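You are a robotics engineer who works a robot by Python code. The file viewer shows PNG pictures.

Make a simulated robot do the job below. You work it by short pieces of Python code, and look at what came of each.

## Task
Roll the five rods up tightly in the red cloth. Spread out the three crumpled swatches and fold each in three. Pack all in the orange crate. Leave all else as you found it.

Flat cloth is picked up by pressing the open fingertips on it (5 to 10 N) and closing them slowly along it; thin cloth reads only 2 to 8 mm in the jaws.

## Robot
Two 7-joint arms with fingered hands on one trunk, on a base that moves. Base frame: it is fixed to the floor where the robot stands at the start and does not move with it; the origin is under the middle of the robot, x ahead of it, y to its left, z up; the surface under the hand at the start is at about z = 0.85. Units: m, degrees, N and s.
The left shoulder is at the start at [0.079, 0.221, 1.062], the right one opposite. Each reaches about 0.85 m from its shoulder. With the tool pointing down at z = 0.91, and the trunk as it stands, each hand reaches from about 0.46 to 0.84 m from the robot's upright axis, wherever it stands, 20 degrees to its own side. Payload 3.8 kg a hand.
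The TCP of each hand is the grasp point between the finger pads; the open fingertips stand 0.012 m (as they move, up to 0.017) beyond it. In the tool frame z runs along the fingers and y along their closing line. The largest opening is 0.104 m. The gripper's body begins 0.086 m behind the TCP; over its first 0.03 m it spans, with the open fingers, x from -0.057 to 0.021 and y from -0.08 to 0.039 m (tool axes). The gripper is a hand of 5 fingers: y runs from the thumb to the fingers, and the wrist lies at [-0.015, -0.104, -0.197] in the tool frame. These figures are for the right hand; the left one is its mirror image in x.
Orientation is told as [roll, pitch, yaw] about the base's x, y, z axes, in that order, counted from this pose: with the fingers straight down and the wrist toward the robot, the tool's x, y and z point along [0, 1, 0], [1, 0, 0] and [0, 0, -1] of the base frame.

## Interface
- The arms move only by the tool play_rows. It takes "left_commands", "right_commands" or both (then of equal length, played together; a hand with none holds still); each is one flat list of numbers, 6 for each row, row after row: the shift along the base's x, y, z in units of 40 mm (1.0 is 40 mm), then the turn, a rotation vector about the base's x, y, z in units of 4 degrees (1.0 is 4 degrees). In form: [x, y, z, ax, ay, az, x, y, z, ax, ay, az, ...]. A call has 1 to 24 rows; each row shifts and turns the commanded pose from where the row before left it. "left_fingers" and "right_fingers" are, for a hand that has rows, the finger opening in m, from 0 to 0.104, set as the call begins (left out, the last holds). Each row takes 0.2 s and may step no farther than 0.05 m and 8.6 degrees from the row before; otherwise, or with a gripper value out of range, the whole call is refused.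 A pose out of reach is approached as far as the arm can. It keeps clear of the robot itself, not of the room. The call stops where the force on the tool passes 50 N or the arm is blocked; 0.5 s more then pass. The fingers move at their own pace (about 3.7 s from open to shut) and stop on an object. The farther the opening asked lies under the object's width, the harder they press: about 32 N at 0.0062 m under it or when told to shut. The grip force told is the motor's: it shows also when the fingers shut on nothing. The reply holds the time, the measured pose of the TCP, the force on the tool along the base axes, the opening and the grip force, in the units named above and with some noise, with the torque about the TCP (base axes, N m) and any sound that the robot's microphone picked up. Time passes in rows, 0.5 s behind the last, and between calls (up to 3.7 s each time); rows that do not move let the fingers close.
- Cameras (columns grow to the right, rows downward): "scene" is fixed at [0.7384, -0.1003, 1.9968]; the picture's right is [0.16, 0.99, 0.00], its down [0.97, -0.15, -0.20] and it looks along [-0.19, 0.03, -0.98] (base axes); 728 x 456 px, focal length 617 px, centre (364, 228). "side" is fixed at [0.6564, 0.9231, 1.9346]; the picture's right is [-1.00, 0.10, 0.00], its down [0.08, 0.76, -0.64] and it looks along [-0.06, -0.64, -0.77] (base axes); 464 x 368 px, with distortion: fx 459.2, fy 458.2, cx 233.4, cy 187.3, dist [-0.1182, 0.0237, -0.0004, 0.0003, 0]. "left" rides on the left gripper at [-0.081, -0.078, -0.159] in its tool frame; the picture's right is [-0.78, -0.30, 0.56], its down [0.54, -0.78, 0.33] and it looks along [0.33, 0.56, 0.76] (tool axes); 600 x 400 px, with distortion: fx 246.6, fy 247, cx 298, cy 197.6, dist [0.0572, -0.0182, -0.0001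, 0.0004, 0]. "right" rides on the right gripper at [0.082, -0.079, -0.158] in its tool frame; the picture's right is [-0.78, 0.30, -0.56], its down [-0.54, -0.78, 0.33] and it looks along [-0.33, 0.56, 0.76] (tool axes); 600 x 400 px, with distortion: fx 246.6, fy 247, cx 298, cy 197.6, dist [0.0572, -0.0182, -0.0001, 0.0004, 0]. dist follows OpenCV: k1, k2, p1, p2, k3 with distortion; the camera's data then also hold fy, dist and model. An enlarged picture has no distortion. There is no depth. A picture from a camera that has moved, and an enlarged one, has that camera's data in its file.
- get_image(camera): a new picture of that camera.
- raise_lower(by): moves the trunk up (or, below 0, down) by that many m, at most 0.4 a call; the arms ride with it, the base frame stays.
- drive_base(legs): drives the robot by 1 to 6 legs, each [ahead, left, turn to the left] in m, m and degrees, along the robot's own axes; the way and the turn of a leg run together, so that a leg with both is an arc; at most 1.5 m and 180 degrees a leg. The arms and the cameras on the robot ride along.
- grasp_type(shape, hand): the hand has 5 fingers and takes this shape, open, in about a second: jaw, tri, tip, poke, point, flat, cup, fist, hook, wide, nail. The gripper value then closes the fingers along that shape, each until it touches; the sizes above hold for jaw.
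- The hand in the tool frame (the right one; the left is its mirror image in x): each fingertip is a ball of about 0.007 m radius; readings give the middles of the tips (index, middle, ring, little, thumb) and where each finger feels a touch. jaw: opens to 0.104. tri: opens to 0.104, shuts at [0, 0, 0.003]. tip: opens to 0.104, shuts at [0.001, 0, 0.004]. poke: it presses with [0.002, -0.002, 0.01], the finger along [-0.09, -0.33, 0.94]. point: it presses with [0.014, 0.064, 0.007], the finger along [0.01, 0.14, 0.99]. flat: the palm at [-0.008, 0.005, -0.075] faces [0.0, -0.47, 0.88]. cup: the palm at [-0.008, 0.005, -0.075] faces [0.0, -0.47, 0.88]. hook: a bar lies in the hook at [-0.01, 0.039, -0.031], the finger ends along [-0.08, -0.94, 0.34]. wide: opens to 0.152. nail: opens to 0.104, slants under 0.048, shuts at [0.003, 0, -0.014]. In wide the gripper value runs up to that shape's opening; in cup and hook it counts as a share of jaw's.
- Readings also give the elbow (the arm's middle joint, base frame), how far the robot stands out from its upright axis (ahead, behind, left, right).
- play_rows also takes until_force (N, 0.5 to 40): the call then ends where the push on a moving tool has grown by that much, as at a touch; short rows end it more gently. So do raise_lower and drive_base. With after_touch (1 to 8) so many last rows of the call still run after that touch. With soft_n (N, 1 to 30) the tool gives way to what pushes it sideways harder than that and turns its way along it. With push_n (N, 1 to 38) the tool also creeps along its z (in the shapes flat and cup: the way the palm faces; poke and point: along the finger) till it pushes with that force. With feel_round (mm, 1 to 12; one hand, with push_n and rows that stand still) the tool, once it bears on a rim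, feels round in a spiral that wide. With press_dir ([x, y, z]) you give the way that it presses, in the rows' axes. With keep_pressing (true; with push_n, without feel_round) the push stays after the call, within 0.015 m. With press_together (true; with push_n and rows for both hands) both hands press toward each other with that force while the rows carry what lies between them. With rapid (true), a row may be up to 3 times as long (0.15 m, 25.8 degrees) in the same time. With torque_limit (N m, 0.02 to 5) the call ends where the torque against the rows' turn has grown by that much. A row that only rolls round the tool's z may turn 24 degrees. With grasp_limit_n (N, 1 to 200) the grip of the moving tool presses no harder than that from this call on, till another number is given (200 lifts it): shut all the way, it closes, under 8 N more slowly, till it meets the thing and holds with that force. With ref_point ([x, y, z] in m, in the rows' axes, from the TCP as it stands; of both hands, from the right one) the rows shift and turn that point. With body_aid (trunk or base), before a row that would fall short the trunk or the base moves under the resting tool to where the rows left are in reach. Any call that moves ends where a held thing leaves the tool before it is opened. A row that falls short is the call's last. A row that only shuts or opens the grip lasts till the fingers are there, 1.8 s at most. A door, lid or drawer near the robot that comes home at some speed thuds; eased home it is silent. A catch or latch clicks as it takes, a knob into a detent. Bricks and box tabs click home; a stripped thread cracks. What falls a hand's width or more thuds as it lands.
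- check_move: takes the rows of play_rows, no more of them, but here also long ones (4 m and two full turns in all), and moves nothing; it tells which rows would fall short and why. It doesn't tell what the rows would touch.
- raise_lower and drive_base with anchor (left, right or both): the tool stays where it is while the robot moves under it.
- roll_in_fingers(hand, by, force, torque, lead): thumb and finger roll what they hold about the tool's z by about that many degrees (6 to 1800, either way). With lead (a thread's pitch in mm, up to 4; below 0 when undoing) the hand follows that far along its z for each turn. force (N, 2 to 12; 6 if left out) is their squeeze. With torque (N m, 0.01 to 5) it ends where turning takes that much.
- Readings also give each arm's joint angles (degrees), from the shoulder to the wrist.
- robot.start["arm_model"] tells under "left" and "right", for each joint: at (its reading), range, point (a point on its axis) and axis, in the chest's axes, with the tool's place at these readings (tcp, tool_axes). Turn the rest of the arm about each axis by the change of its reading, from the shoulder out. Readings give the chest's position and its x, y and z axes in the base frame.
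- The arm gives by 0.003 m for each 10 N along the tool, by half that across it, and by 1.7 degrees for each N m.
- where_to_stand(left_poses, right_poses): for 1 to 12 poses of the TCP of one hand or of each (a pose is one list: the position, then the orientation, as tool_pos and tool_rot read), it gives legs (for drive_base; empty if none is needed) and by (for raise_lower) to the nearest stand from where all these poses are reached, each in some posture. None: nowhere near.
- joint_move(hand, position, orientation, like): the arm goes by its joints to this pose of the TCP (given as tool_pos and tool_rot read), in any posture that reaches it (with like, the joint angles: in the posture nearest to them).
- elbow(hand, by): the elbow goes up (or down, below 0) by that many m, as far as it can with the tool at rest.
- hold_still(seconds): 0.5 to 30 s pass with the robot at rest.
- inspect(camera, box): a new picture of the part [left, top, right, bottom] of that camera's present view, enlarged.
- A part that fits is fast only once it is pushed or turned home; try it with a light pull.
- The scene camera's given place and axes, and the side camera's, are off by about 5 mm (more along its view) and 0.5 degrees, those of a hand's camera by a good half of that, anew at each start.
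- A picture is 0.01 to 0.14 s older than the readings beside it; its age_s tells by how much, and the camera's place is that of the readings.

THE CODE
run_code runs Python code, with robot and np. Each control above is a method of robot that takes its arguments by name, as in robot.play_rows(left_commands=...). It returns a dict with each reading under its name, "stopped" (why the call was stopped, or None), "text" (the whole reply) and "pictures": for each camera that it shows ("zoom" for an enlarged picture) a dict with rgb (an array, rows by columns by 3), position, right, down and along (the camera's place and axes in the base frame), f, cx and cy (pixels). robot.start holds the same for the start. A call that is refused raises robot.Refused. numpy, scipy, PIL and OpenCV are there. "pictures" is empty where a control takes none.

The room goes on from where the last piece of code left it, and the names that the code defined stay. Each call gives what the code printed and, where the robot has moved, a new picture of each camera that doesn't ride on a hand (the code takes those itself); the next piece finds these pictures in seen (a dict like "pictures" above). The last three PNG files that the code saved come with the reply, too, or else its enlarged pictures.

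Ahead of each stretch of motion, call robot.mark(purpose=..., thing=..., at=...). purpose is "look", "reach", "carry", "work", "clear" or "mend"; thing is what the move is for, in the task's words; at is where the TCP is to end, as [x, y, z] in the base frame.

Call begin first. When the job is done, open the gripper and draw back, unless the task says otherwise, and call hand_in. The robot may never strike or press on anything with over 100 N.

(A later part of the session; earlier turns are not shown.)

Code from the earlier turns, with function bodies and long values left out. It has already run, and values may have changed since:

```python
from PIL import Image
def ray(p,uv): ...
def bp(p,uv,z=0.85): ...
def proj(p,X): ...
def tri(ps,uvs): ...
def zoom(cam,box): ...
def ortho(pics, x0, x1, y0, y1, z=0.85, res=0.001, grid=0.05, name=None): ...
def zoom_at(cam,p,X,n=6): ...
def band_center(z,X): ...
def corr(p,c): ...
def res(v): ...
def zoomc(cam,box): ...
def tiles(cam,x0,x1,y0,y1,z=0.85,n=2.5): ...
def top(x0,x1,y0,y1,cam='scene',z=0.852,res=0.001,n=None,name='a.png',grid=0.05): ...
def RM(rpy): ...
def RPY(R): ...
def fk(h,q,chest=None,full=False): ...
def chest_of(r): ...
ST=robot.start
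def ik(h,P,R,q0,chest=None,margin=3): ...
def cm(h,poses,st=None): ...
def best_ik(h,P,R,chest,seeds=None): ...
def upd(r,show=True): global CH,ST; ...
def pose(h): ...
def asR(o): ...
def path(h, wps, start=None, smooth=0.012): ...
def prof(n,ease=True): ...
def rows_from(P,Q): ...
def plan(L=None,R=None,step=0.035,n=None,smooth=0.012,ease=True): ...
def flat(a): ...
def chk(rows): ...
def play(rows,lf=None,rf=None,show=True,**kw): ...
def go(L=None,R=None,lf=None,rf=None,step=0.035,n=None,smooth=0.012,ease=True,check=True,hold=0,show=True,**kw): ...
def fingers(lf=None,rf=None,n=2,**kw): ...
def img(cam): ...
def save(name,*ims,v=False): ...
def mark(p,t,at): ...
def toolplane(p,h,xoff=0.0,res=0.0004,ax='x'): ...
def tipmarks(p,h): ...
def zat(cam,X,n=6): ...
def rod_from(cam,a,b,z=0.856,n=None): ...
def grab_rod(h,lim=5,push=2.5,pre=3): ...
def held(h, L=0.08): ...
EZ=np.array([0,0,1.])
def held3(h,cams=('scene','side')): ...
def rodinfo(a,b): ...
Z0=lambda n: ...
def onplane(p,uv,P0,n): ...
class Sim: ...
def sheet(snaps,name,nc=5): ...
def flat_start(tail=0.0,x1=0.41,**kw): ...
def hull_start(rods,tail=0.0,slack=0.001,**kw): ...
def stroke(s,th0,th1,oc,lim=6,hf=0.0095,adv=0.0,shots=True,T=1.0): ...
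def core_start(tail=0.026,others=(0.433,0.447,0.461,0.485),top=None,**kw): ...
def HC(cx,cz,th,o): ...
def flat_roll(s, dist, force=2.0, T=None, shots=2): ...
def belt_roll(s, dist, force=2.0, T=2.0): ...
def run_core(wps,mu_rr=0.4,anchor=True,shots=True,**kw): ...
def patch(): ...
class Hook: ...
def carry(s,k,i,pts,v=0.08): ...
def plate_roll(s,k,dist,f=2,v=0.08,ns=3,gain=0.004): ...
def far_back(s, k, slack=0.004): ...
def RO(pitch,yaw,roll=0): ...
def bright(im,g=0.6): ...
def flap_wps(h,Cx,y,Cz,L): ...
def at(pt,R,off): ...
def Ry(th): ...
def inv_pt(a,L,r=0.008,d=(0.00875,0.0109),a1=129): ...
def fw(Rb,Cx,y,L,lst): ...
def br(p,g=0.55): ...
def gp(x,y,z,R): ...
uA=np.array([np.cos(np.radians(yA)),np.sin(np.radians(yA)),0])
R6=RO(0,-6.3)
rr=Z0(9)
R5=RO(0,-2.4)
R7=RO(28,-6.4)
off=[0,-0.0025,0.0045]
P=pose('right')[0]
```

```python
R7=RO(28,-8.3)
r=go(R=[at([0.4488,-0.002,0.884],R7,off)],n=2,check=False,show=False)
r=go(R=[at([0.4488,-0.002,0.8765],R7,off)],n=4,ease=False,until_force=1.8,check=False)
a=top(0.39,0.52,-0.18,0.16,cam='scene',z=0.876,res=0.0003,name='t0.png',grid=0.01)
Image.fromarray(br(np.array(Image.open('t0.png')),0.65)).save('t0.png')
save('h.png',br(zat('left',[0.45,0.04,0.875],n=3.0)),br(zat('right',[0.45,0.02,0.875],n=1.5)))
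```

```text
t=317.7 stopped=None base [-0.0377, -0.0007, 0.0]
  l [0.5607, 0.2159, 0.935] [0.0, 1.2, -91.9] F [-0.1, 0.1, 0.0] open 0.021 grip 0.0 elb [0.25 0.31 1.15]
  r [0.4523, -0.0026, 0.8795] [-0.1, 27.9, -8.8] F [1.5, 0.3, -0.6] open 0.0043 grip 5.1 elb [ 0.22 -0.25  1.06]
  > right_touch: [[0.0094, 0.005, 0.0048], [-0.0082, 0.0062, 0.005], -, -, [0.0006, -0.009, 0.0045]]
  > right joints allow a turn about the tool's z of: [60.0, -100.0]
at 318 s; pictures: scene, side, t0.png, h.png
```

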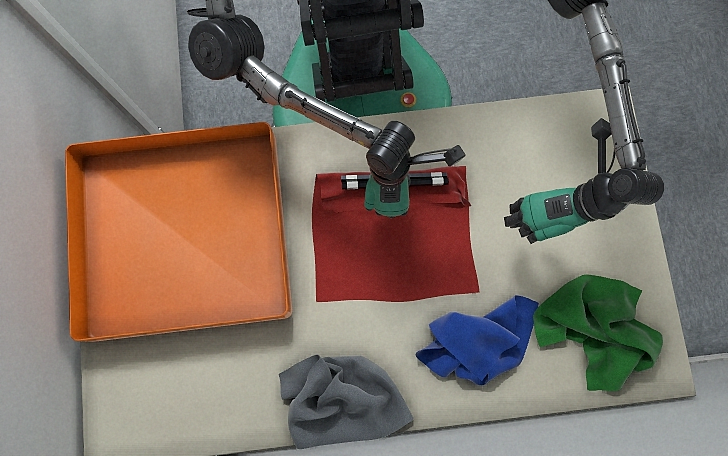

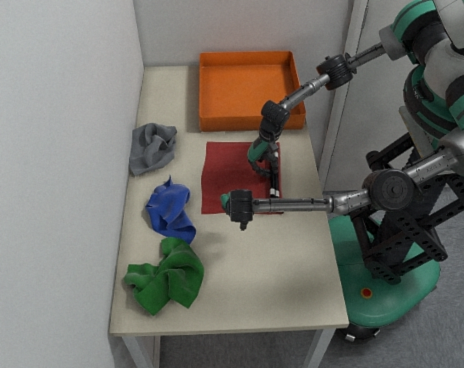

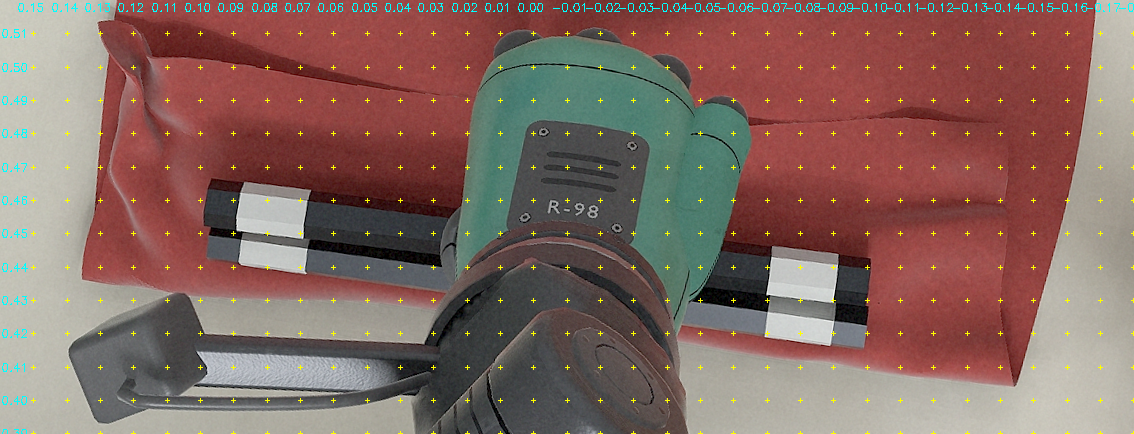

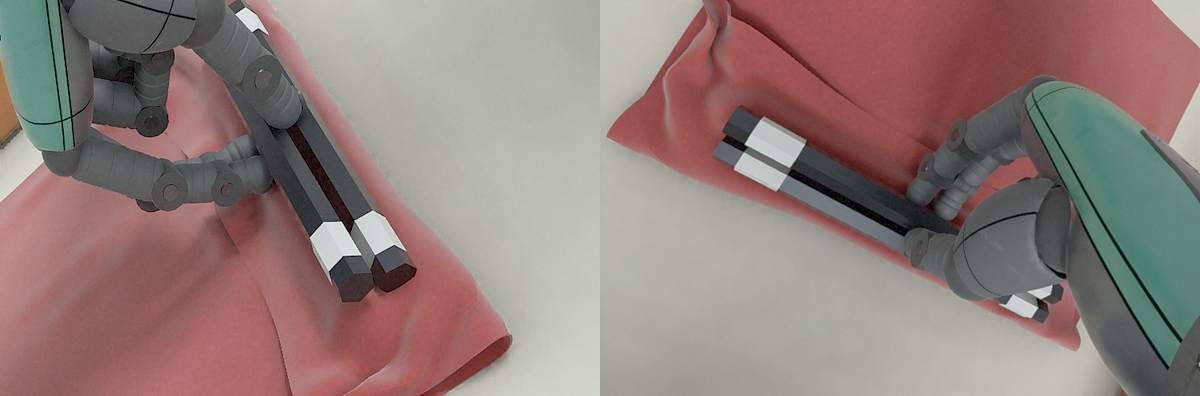

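```python
mark('clear','rod',[0.50,-0.05,0.93])
rr=Z0(4); rr[2:,2]=0.001/0.04
play({'right':rr},rf=0.02,show=False)
P=pose('right')[0]
a=top(0.38,0.70,-0.21,0.16,cam='scene',z=0.851,res=0.0004,name='t0.png',grid=0.02)
save('h.png',br(zat('left',[0.45,0.04,0.875],n=3.0)),br(zat('right',[0.45,0.02,0.875],n=1.5)))
print(chk(plan(L=[([0.638,0.105,0.90],RO(1.2,-6)),([0.638,0.105,0.861],None)],R=[(P+[0.01,0,0.04],None),([0.613,-0.162,0.90],RO(0,-6)),([0.613,-0.162,0.861],None)])))
```

```text
every row is in reach
at 320 s; pictures: scene, side, t0.png, h.png
```

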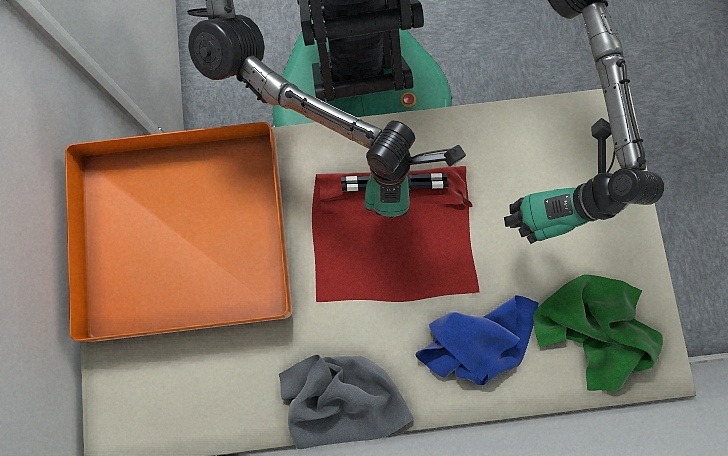

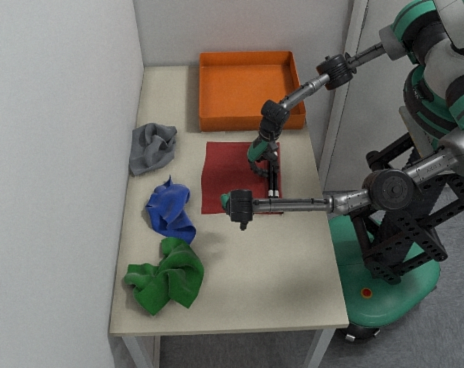

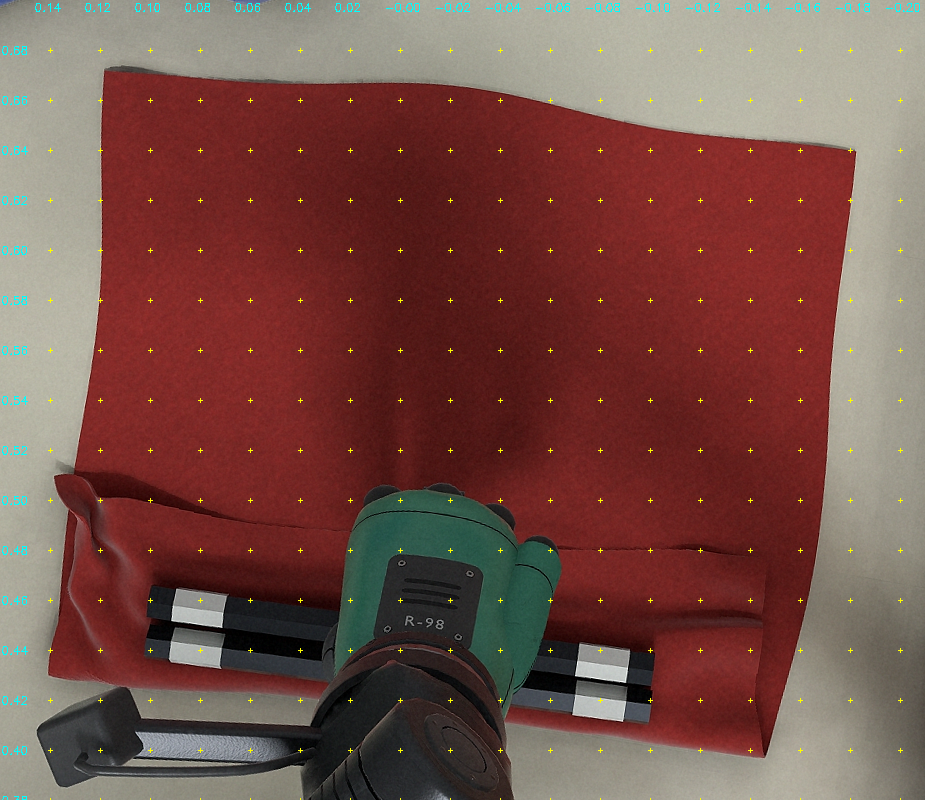

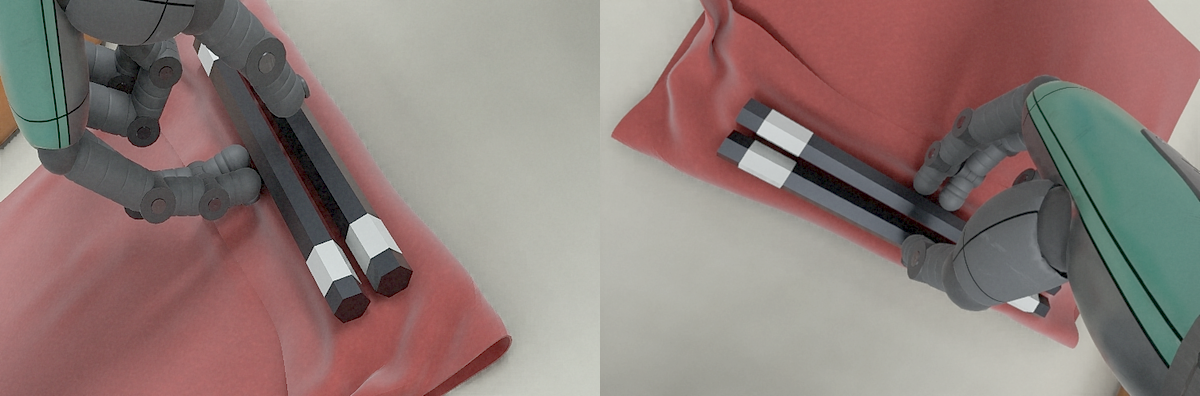

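```python
P=pose('right')[0]
GL=np.array([0.642,0.104,0.8625]); GR=np.array([0.614,-0.161,0.8625]); RLf=RO(1.2,-6); RRf=RO(0,-6)
mark('reach','far corners of the red cloth',GR)
r=go(L=[([0.60,0.20,0.935],RO(1.2,-65)),([0.635,0.13,0.92],RO(1.2,-15)),(GL+[0,0,0.03],RLf),(GL,RLf)],
     R=[(P+[0.008,0,0.035],None),([0.55,-0.10,0.925],RO(10,-6)),(GR+[0,0,0.04],RRf),(GR,RRf)],lf=0.024,rf=0.024,step=0.032,smooth=0.008,show=False)
r=play({'left':Z0(4),'right':Z0(4)},push_n=7)
save('h.png',br(zat('left',GL,n=2.5)),br(zat('right',GR,n=2.5)))
a=top(0.38,0.72,-0.23,0.16,cam='scene',z=0.87,res=0.0005,name='t0.png',grid=0.02)
```

```text
t=325.1 stopped=None base [-0.0377, -0.0007, 0.0]
  l [0.6418, 0.1037, 0.8591] [-0.2, 0.6, -5.9] F [0.4, 0.6, 5.0] open 0.0253 grip 0.0 elb [0.24 0.26 1.1 ]
  r [0.6138, -0.161, 0.8607] [0.3, -0.5, -5.5] F [-0.8, -1.1, 8.3] open 0.0215 grip 0.0 elb [ 0.21 -0.31  1.08]
  > left_mean force: [0.39, 0.3, 3.58]
  > right_mean force: [-0.08, -1.15, 4.41]
  > right_touch: [-, -, -, -, [0.0036, -0.0226, 0.0132]]
  > left joints allow a turn about the tool's z of: [30.0, -40.0]
  > right joints allow a turn about the tool's z of: [60.0, -60.0]
at 325 s; pictures: scene, side, h.png, t0.png
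```

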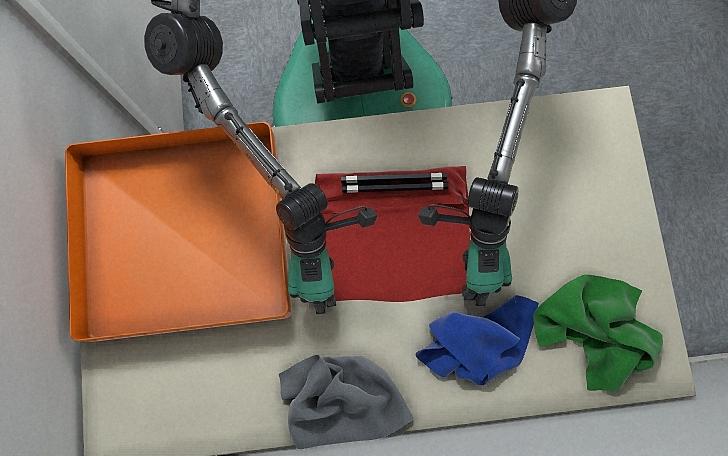

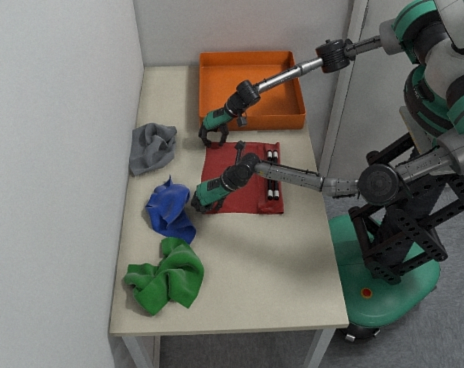

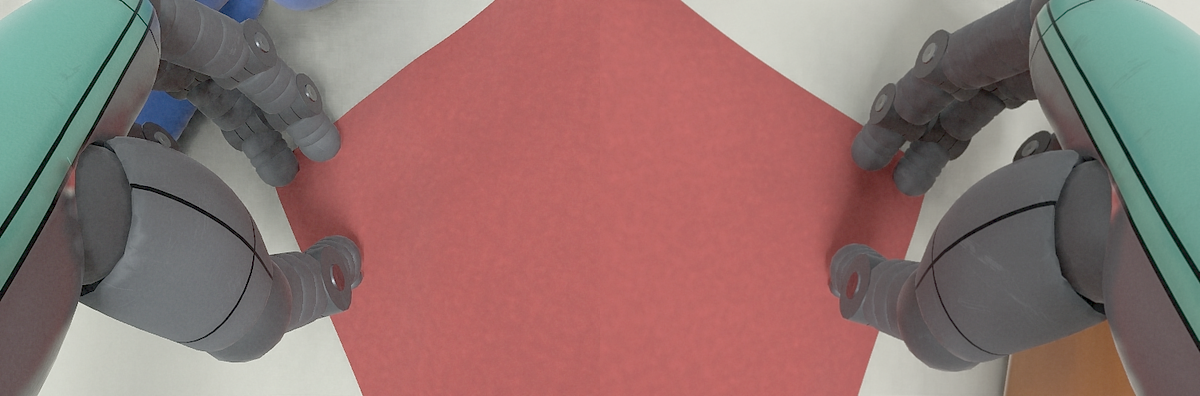

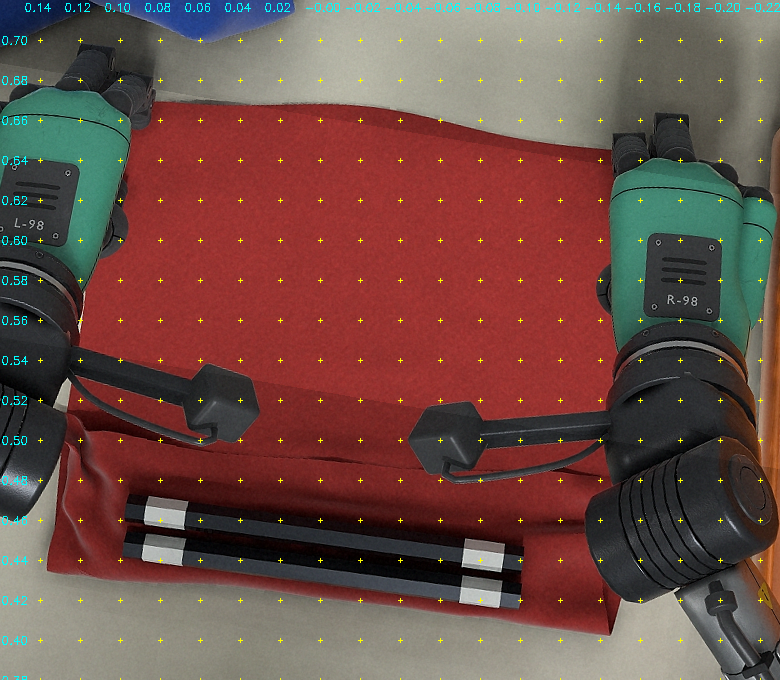

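```python
rr=Z0(7); rr[0,3:]=np.array([0.1,0.995,0])*1.5/4; rr[1:6,:3]=-uA*0.011/5/0.04
r=play({'left':rr[:1],'right':rr[:1]},push_n=7,show=False)
r=play({'left':rr[1:],'right':rr[1:]},lf=0.0,rf=0.0,push_n=6.5,grasp_limit_n=22)
PL,PR=pose('left')[0],pose('right')[0]
mark('work','far edge of the red cloth',PR+[-0.01,0,0.03])
r=go(L=[(PL+[-0.008,0,0.03],None)],R=[(PR+[-0.008,0.001,0.03],None)],n=3,check=False,ease=False)
save('h.png',br(zat('left',PL,n=2)),br(zat('right',PR,n=2)))
a=top(0.38,0.72,-0.23,0.16,cam='scene',z=0.87,res=0.0005,name='t0.png',grid=0.02)
```

```text
t=327.5 stopped=None base [-0.0377, -0.0008, 0.0]
  l [0.6309, 0.104, 0.8594] [-0.2, 2.3, -6.0] F [-0.3, -0.9, 7.0] open 0.0 grip 22.1 elb [0.24 0.26 1.1 ]
  r [0.6031, -0.1594, 0.8611] [0.3, 1.0, -5.8] F [0.3, 0.3, 7.3] open 0.0 grip 21.9 elb [ 0.21 -0.32  1.08]
  > left_touch: [-, -, -, -, [-0.0048, -0.0119, 0.0123]]
  > left joints allow a turn about the tool's z of: [40.0, -40.0]
  > right joints allow a turn about the tool's z of: [60.0, -70.0]
t=328.9 stopped=None base [-0.0377, -0.0008, 0.0]
  l [0.6224, 0.1048, 0.8851] [0.0, 2.6, -5.9] F [-0.1, 0.1, 0.1] open 0.0 grip 22.1 elb [0.24 0.28 1.1 ]
  r [0.5947, -0.1596, 0.8855] [0.2, 1.3, -5.9] F [0.2, 0.0, -0.3] open 0.0 grip 21.9 elb [ 0.21 -0.33  1.08]
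  > left joints allow a turn about the tool's z of: [50.0, -60.0]
  > right joints allow a turn about the tool's z of: [70.0, -80.0]
at 329 s; pictures: scene, side, h.png, t0.png
```

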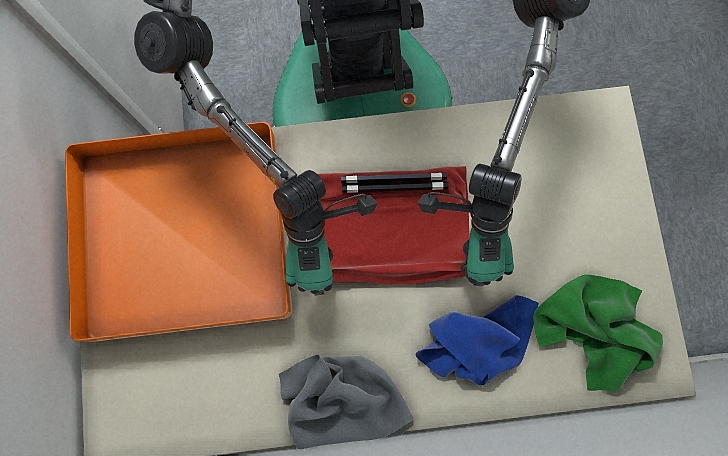

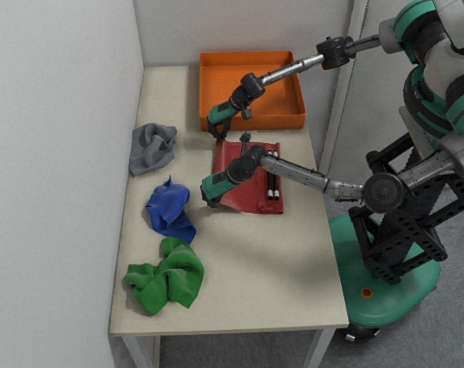

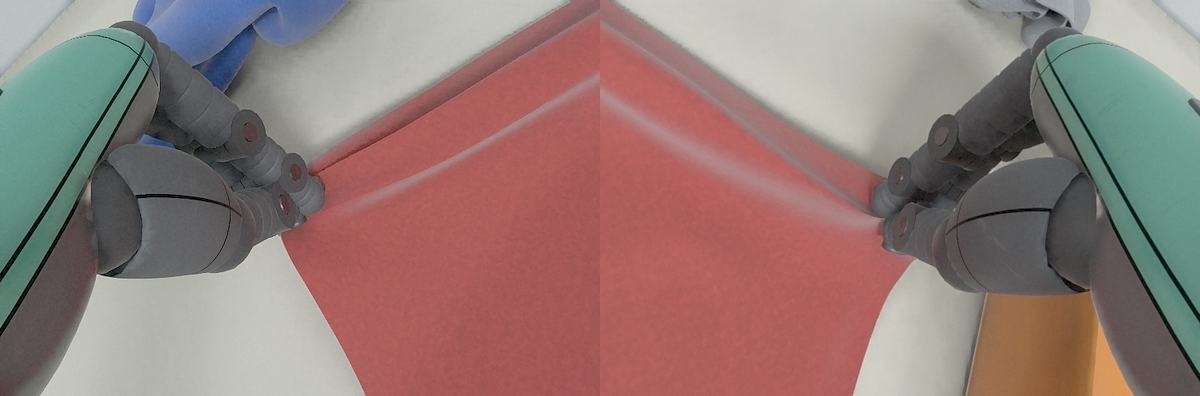

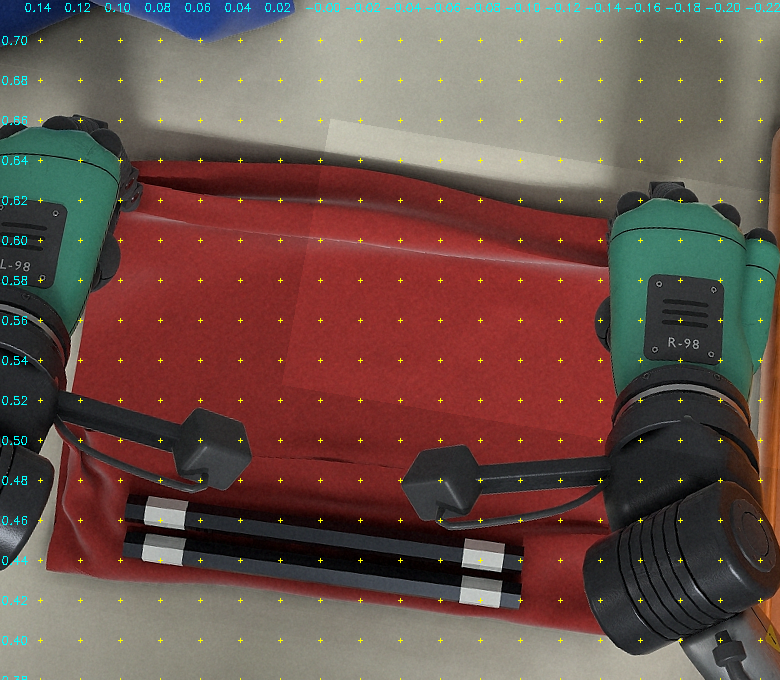

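```python
uB=np.array([np.cos(np.radians(-6.3)),np.sin(np.radians(-6.3)),0]); vB=np.array([-uB[1],uB[0],0])
PL,PR=pose('left')[0],pose('right')[0]
C0=np.array([0.4635,0.0,0.857])
sL=(PL-C0)@vB-0.0015; sR=(PR-C0)@vB+0.0015; print(sL,sR,(PL-C0)@uB,(PR-C0)@uB)
def tail_pt(s,a,L,r=0.0085):
    t=np.radians(a); g=r*np.array([np.sin(t),-np.cos(t)])+(L-r*t)*np.array([np.cos(t),np.sin(t)])
    return C0+vB*s+uB*g[0]+EZ*(g[1]+0.004)
RLt=RO(1.5,-6.3); RRt=RO(1.0,-6.3)
seq=[(30,0.139),(50,0.134),(70,0.133),(90,0.134),(105,0.135)]
wl=[(tail_pt(sL,a,L),RLt) for a,L in seq]; wr=[(tail_pt(sR,a,L+0.002),RRt) for a,L in seq]
mark('work','far edge of the red cloth',wr[-1][0])
r=go(L=wl,R=wr,step=0.025,smooth=0.012)
save('h.png',br(zat('left',[0.45,0.05,0.88],n=1.8)),br(zat('right',[0.44,-0.06,0.88],n=1.8)))
save('h2.png',br(zat('side',[0.46,0.10,0.87],n=8),0.7),br(zat('scene',[0.45,0.0,0.87],n=4),0.7))
```

```text
0.12010389016406993 -0.14273902687550152 0.14644024001948644 0.1479212734058504
t=331.6 stopped=None base [-0.0377, -0.0007, 0.0]
  l [0.4541, 0.1221, 0.9783] [0.0, 1.6, -6.5] F [0.4, -0.1, -0.1] open 0.0 grip 22.3 elb [0.17 0.4  1.09]
  r [0.4241, -0.1393, 0.9808] [0.0, 1.1, -6.1] F [0.1, -0.4, -0.1] open 0.0 grip 22.2 elb [ 0.15 -0.41  1.08]
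  > left joints allow a turn about the tool's z of: [200.0, -130.0]
  > right joints allow a turn about the tool's z of: [100.0, -230.0]
at 332 s; pictures: scene, side, h.png, h2.png
```

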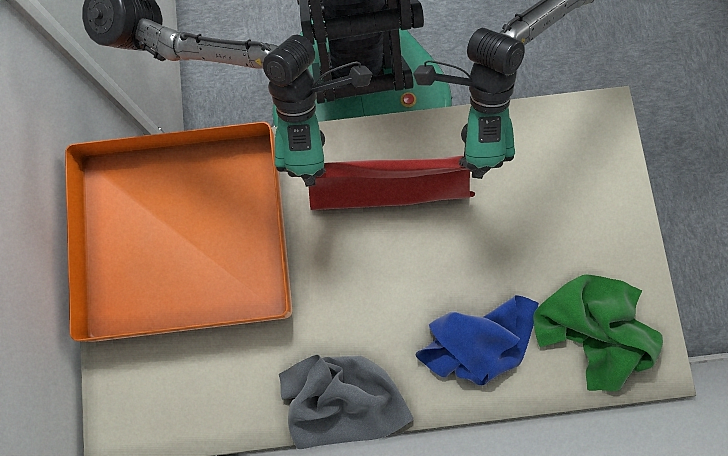

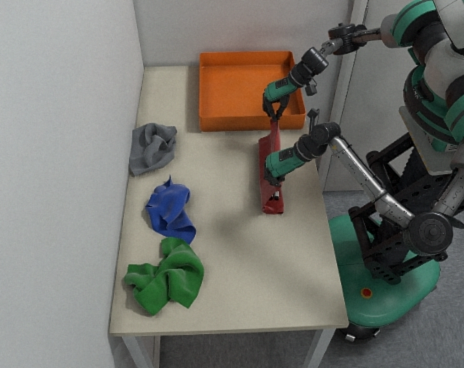

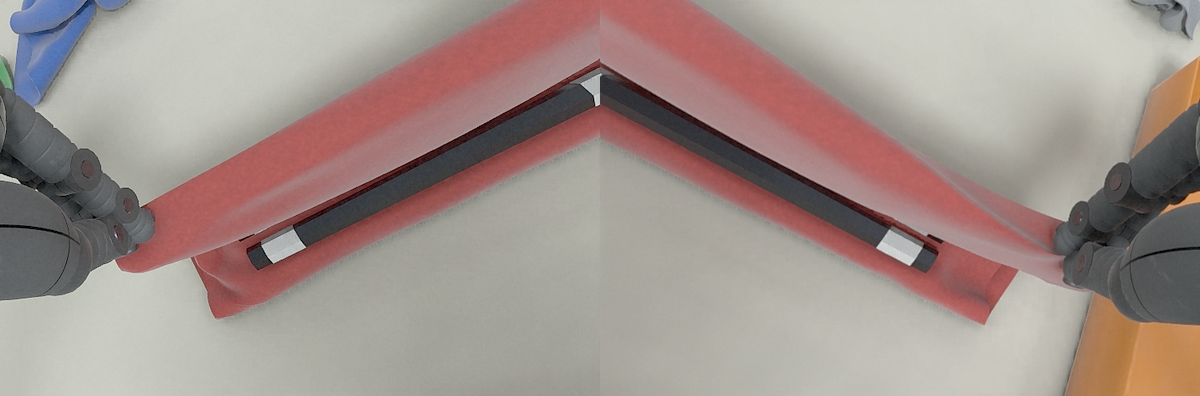

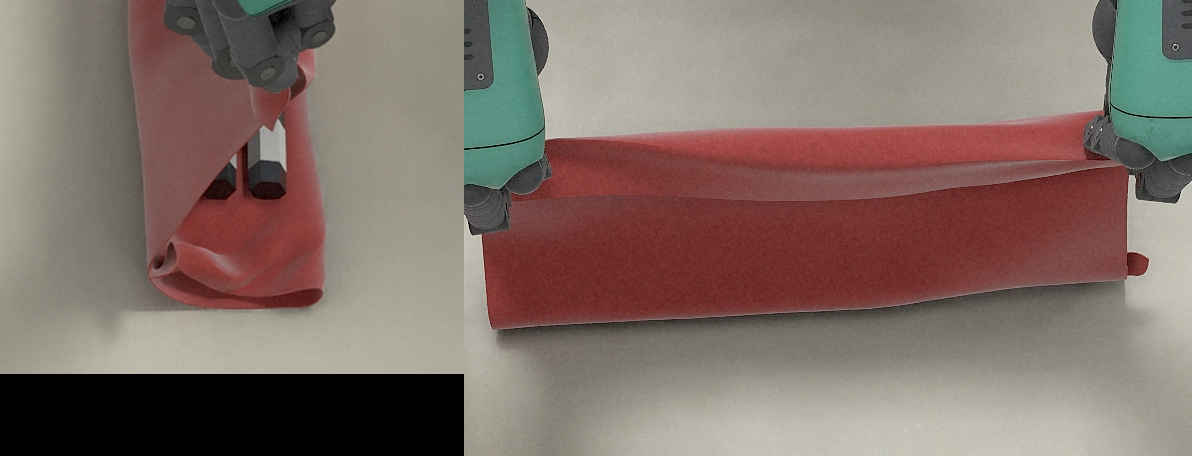

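```python
def look_roll(x0=0.36,x1=0.52):
    top(x0,x1,-0.19,0.17,cam='scene',z=0.857,res=0.0004,name='t0.png',grid=0.01)
    top(x0,x1,0.03,0.17,cam='side',z=0.87,res=0.0003,name='t1.png',grid=0.01)
    Image.fromarray(br(np.array(Image.open('t0.png')),0.7)).save('t0.png')
    Image.fromarray(br(np.array(Image.open('t1.png')),0.7)).save('t1.png')
look_roll()
print(ST['left_force'],ST['right_force'])
```

```text
[0.4, -0.1, -0.1] [0.1, -0.4, -0.1]
at 332 s; pictures: t0.png, t1.png
```

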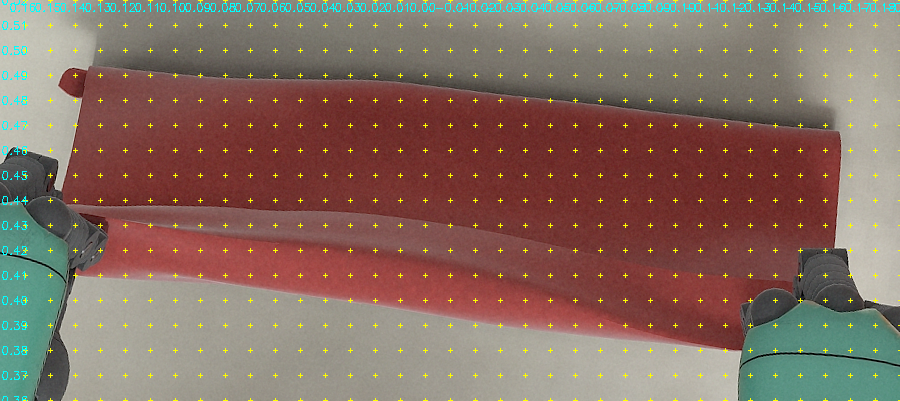

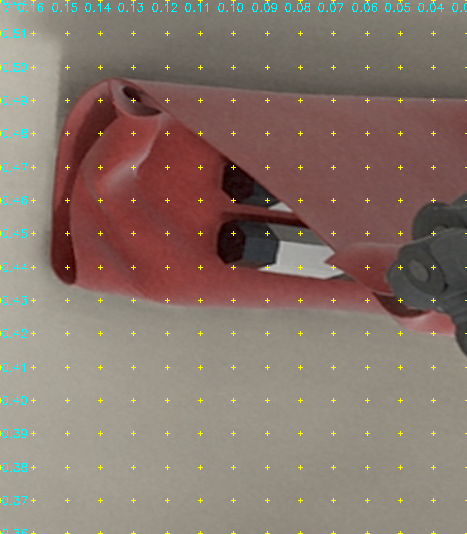

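```python
wl=[(tail_pt(sL,117,0.1445),RLt)]; wr=[(tail_pt(sR,117,0.1525),RRt)]
mark('work','far edge of the red cloth',wr[-1][0])
r=go(L=wl,R=wr,n=5)
look_roll()
save('h.png',br(zat('left',[0.45,0.05,0.87],n=1.8)),br(zat('right',[0.44,-0.06,0.87],n=1.8)))
```

```text
t=333.5 stopped=None base [-0.0377, -0.0008, 0.0]
  l [0.4274, 0.1254, 0.9789] [0.1, 1.6, -6.4] F [-0.2, 0.0, 0.3] open 0.0 grip 22.4 elb [0.15 0.42 1.1 ]
  r [0.3943, -0.1361, 0.9851] [0.0, 1.1, -6.6] F [0.0, -0.6, -0.2] open 0.0 grip 21.8 elb [ 0.14 -0.42  1.08]
  > left joints allow a turn about the tool's z of: [210.0, -120.0]
  > right joints allow a turn about the tool's z of: [100.0, -240.0]
at 334 s; pictures: scene, side, t0.png, t1.png, h.png
```

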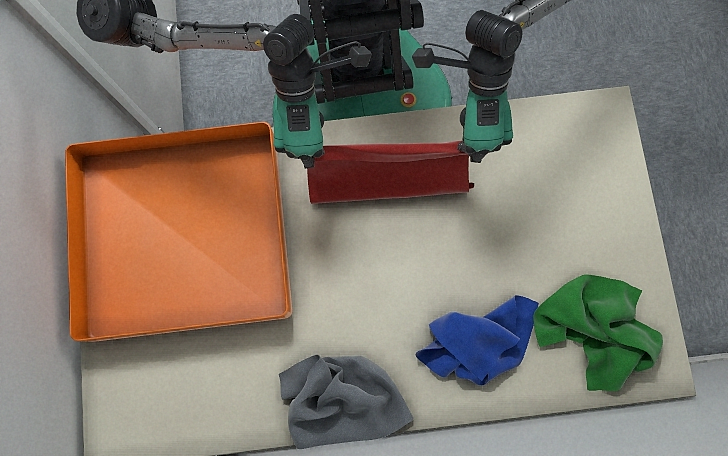

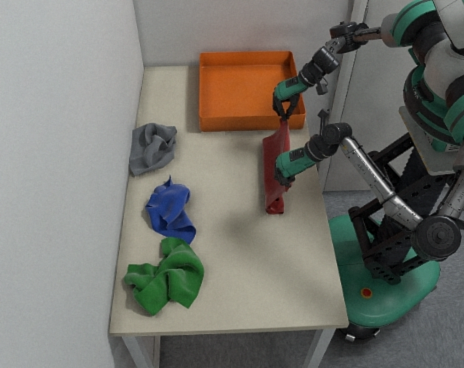

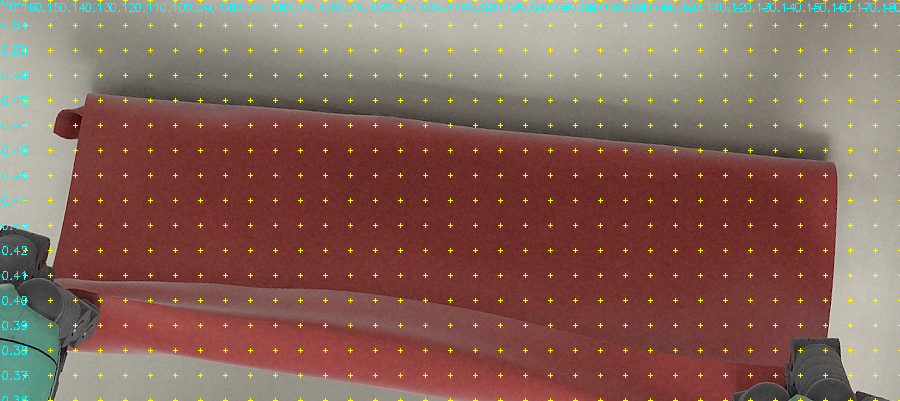

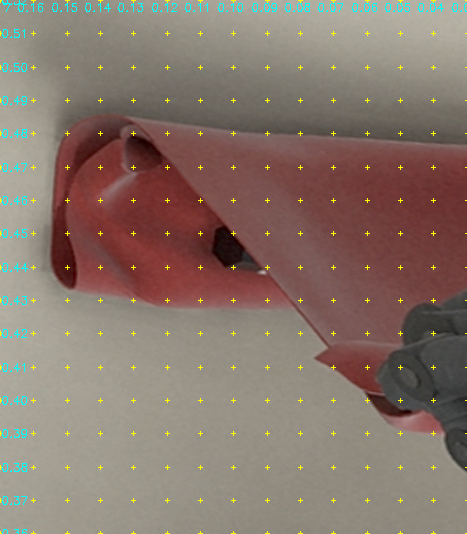

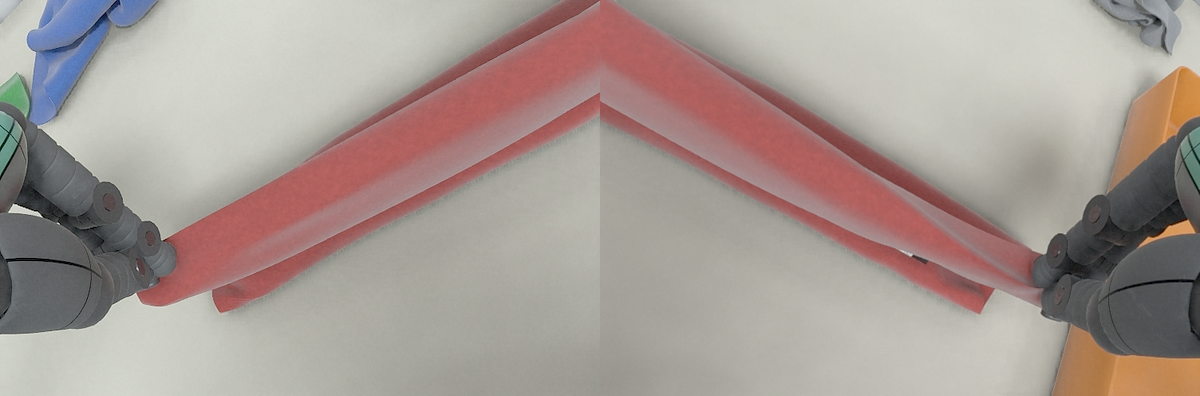

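```python
Cs=[np.array(c) for c in [(0.0,0.0),(-0.0072,0.0135),(-0.0222,0.0135),(-0.0295,0.0)]]   # rod3, top-front, top-rear, rod1 relative to rod3
C1=np.array([0.456,0.0,0.857]); rc=0.0095
def inv(a,L):
    # a: direction of the free cloth in degrees (0 = forward along the table); returns pinch point
    used=0.0; k=0
    while k<3:
        d=Cs[k+1]-Cs[k]; ang=np.degrees(np.arctan2(d[1],d[0]))%360
        if a>ang: used+=np.linalg.norm(d); k+=1
        else: break
    t=np.radians(a); return Cs[k]+rc*np.array([np.sin(t),-np.cos(t)])+(L-used-rc*t)*np.array([np.cos(t),np.sin(t)])
def sec(h):
    P=pose(h)[0]; return np.array([(P-C1)@uB,P[2]-0.004-C1[2]])
from scipy.optimize import least_squares
Ls={}
for h in ('left','right'):
    s=least_squares(lambda p:inv(p[0],p[1]*1e-3)-sec(h),[115,150]); Ls[h]=s.x[1]*1e-3; print(h,s.x)
def tp(s,a,L):
    g=inv(a,L); return C1+vB*s+uB*g[0]+EZ*(g[1]+0.004)
LL=Ls['left']+0.001; LR=Ls['right']+0.0045
seq=[(122,0),(135,0.001),(150,0.002),(165,0.003),(178,0.003)]
wl=[(tp(sL,a,LL-d),RLt) for a,d in seq]; wr=[(tp(sR,a,LR-d),RRt) for a,d in seq]
for a,b in zip(wl,wr): print(a[0],b[0])
print(tp(sL,188,LL-0.003),tp(sR,188,LR-0.003))
print(chk(plan(L=wl,R=wr)))
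```

```text
left [114.0396 143.7683]
right [114.6093 151.1499]
[0.4125 0.1256 0.9722] [ 0.3779 -0.135   0.9814]
[0.3941 0.1277 0.9562] [ 0.3576 -0.1327  0.9639]
[0.3784 0.1294 0.934 ] [ 0.3402 -0.1308  0.9395]
[0.3693 0.1304 0.9093] [ 0.33   -0.1297  0.9121]
[0.366  0.1308 0.8874] [ 0.3264 -0.1293  0.8878]
[0.3668 0.1307 0.8727] [ 0.3272 -0.1294  0.8712]
every row is in reach
at 334 s; pictures: scene, side
```

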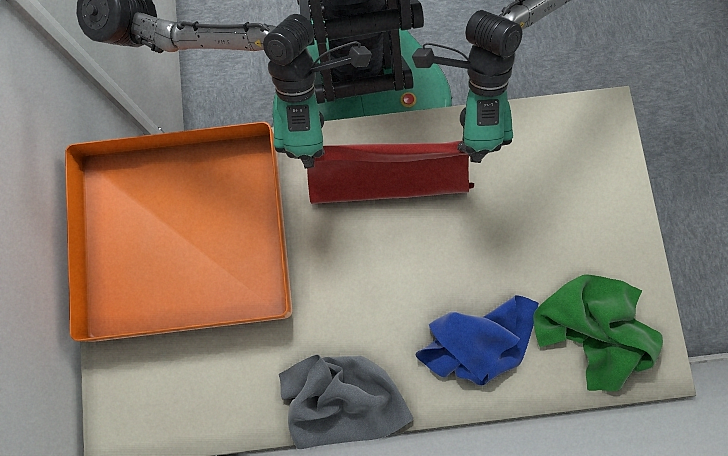

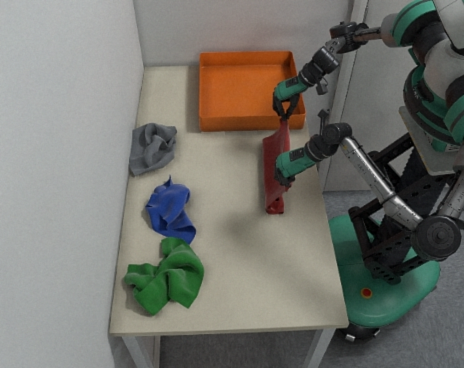

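```python
seq=[(122,0),(135,0.0015),(150,0.0035),(165,0.005),(178,0.0065)]
wl=[(tp(sL,a,LL-d),RLt) for a,d in seq]; wr=[(tp(sR,a,LR-d),RRt) for a,d in seq]
mark('work','far edge of the red cloth',wr[-1][0])
r=go(L=wl,R=wr,step=0.016,smooth=0.006,check=False)
look_roll(0.33,0.49)
save('h.png',br(zat('left',[0.43,0.05,0.87],n=1.6)),br(zat('right',[0.41,-0.06,0.87],n=1.6)))
```

```text
t=336.6 stopped=None base [-0.0377, -0.0007, 0.0]
  l [0.3694, 0.1295, 0.8865] [0.0, 1.2, -6.0] F [-0.1, -0.1, 0.0] open 0.0 grip 22.1 elb [0.1  0.44 1.08]
  r [0.3306, -0.1303, 0.8873] [-0.2, 0.9, -6.0] F [0.5, -0.4, -0.1] open 0.0 grip 21.8 elb [ 0.09 -0.43  1.06]
  > left joints allow a turn about the tool's z of: [230.0, -50.0]
  > right joints allow a turn about the tool's z of: [30.0, -250.0]
at 337 s; pictures: scene, side, t0.png, t1.png, h.png
```

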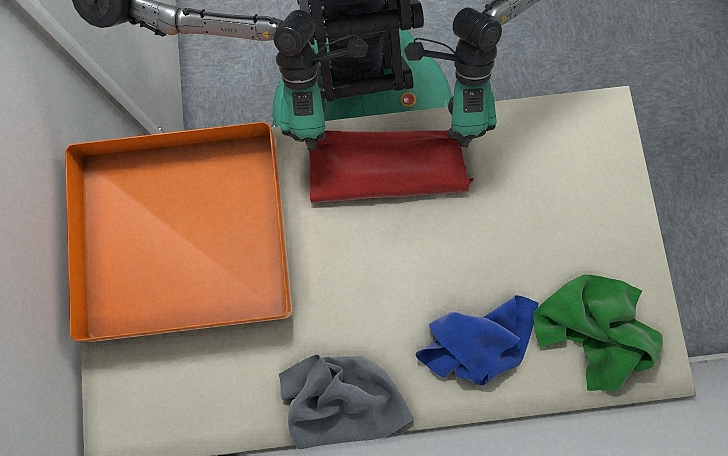

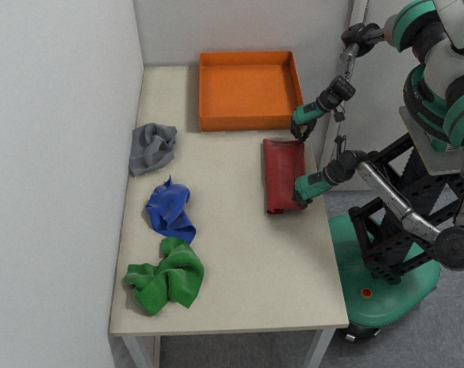

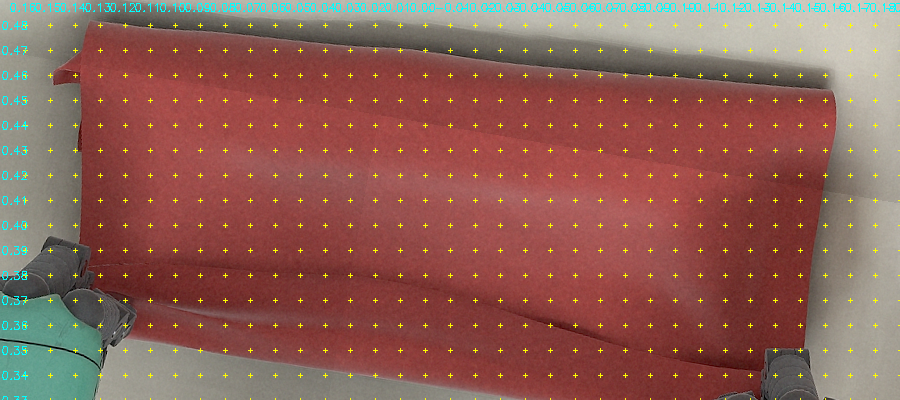

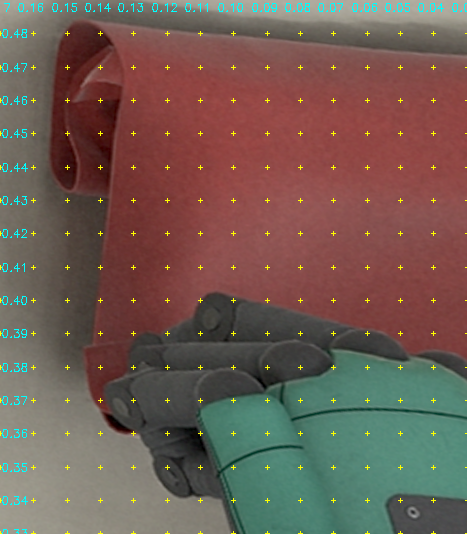

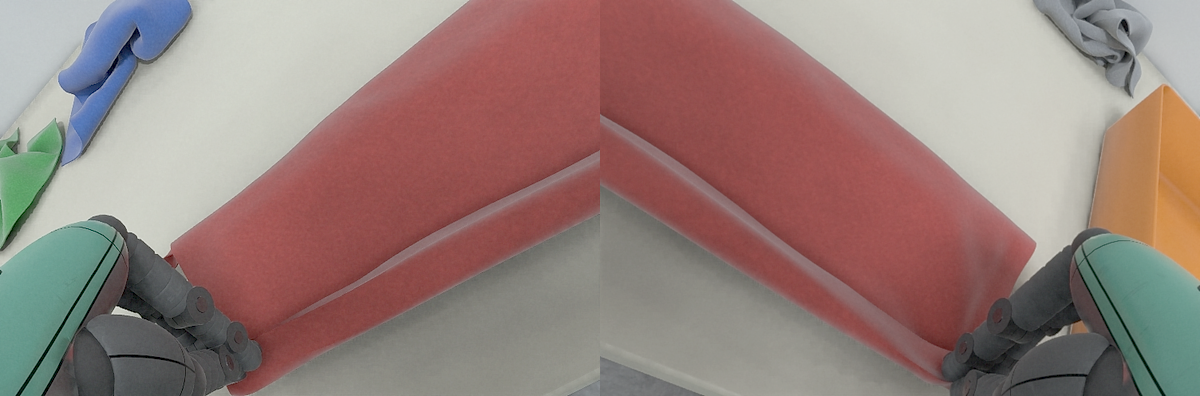

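```python
PL,PR=pose('left')[0],pose('right')[0]
r=go(L=[(np.r_[PL[:2]+uB[:2]*0.004,0.867],None)],R=[(np.r_[PR[:2]+uB[:2]*0.004,0.867],None)],n=3,check=False,show=False)
mark('clear','far edge of the red cloth',PR+[0,0,0.03])
rr=Z0(4); rr[2:,2]=0.004/0.04
play({'left':rr,'right':rr},lf=0.064,rf=0.064,show=False)
yb=-5.8; uC=np.array([np.cos(np.radians(yb)),np.sin(np.radians(yb)),0]); vC=np.array([-uC[1],uC[0],0])
B0=np.array([0.4435,0,0.0]); BL=B0+vC*0.077; BR=B0-vC*0.087
RBL=RO(1.0,yb,-10); RBR=RO(1.0,yb,10)
PL,PR=pose('left')[0],pose('right')[0]
wl=[(PL+[0,0,0.04],None),(BL+[0,0,0.92],RBL),(BL+[0,0,0.897],RBL)]; wr=[(PR+[0,0,0.04],None),(BR+[0,0,0.92],RBR),(BR+[0,0,0.897],RBR)]
print(chk(plan(L=wl+[(BL+[0,0,0.862],RBL)],R=wr+[(BR+[0,0,0.862],RBR)])))
mark('reach','roll of red cloth',BR+[0,0,0.862])
r=go(L=wl,R=wr,step=0.022,smooth=0.008)
look_roll(0.30,0.50)
save('h.png',br(zat('left',[0.43,0.05,0.87],n=1.3)),br(zat('right',[0.41,-0.06,0.87],n=1.3)))
```

```text
every row is in reach
t=341.9 stopped=None base [-0.0377, -0.0008, 0.0]
  l [0.4519, 0.0763, 0.897] [-9.9, 1.1, -5.8] F [-0.1, 0.1, 0.4] open 0.0634 grip 0.0 elb [0.15 0.39 1.06]
  r [0.4349, -0.0861, 0.8965] [9.9, 0.8, -5.7] F [-0.2, 0.0, 0.4] open 0.0651 grip 0.0 elb [ 0.14 -0.39  1.05]
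  > left joints allow a turn about the tool's z of: [200.0, -130.0]
  > right joints allow a turn about the tool's z of: [110.0, -220.0]
at 342 s; pictures: scene, side, t0.png, t1.png, h.png
```

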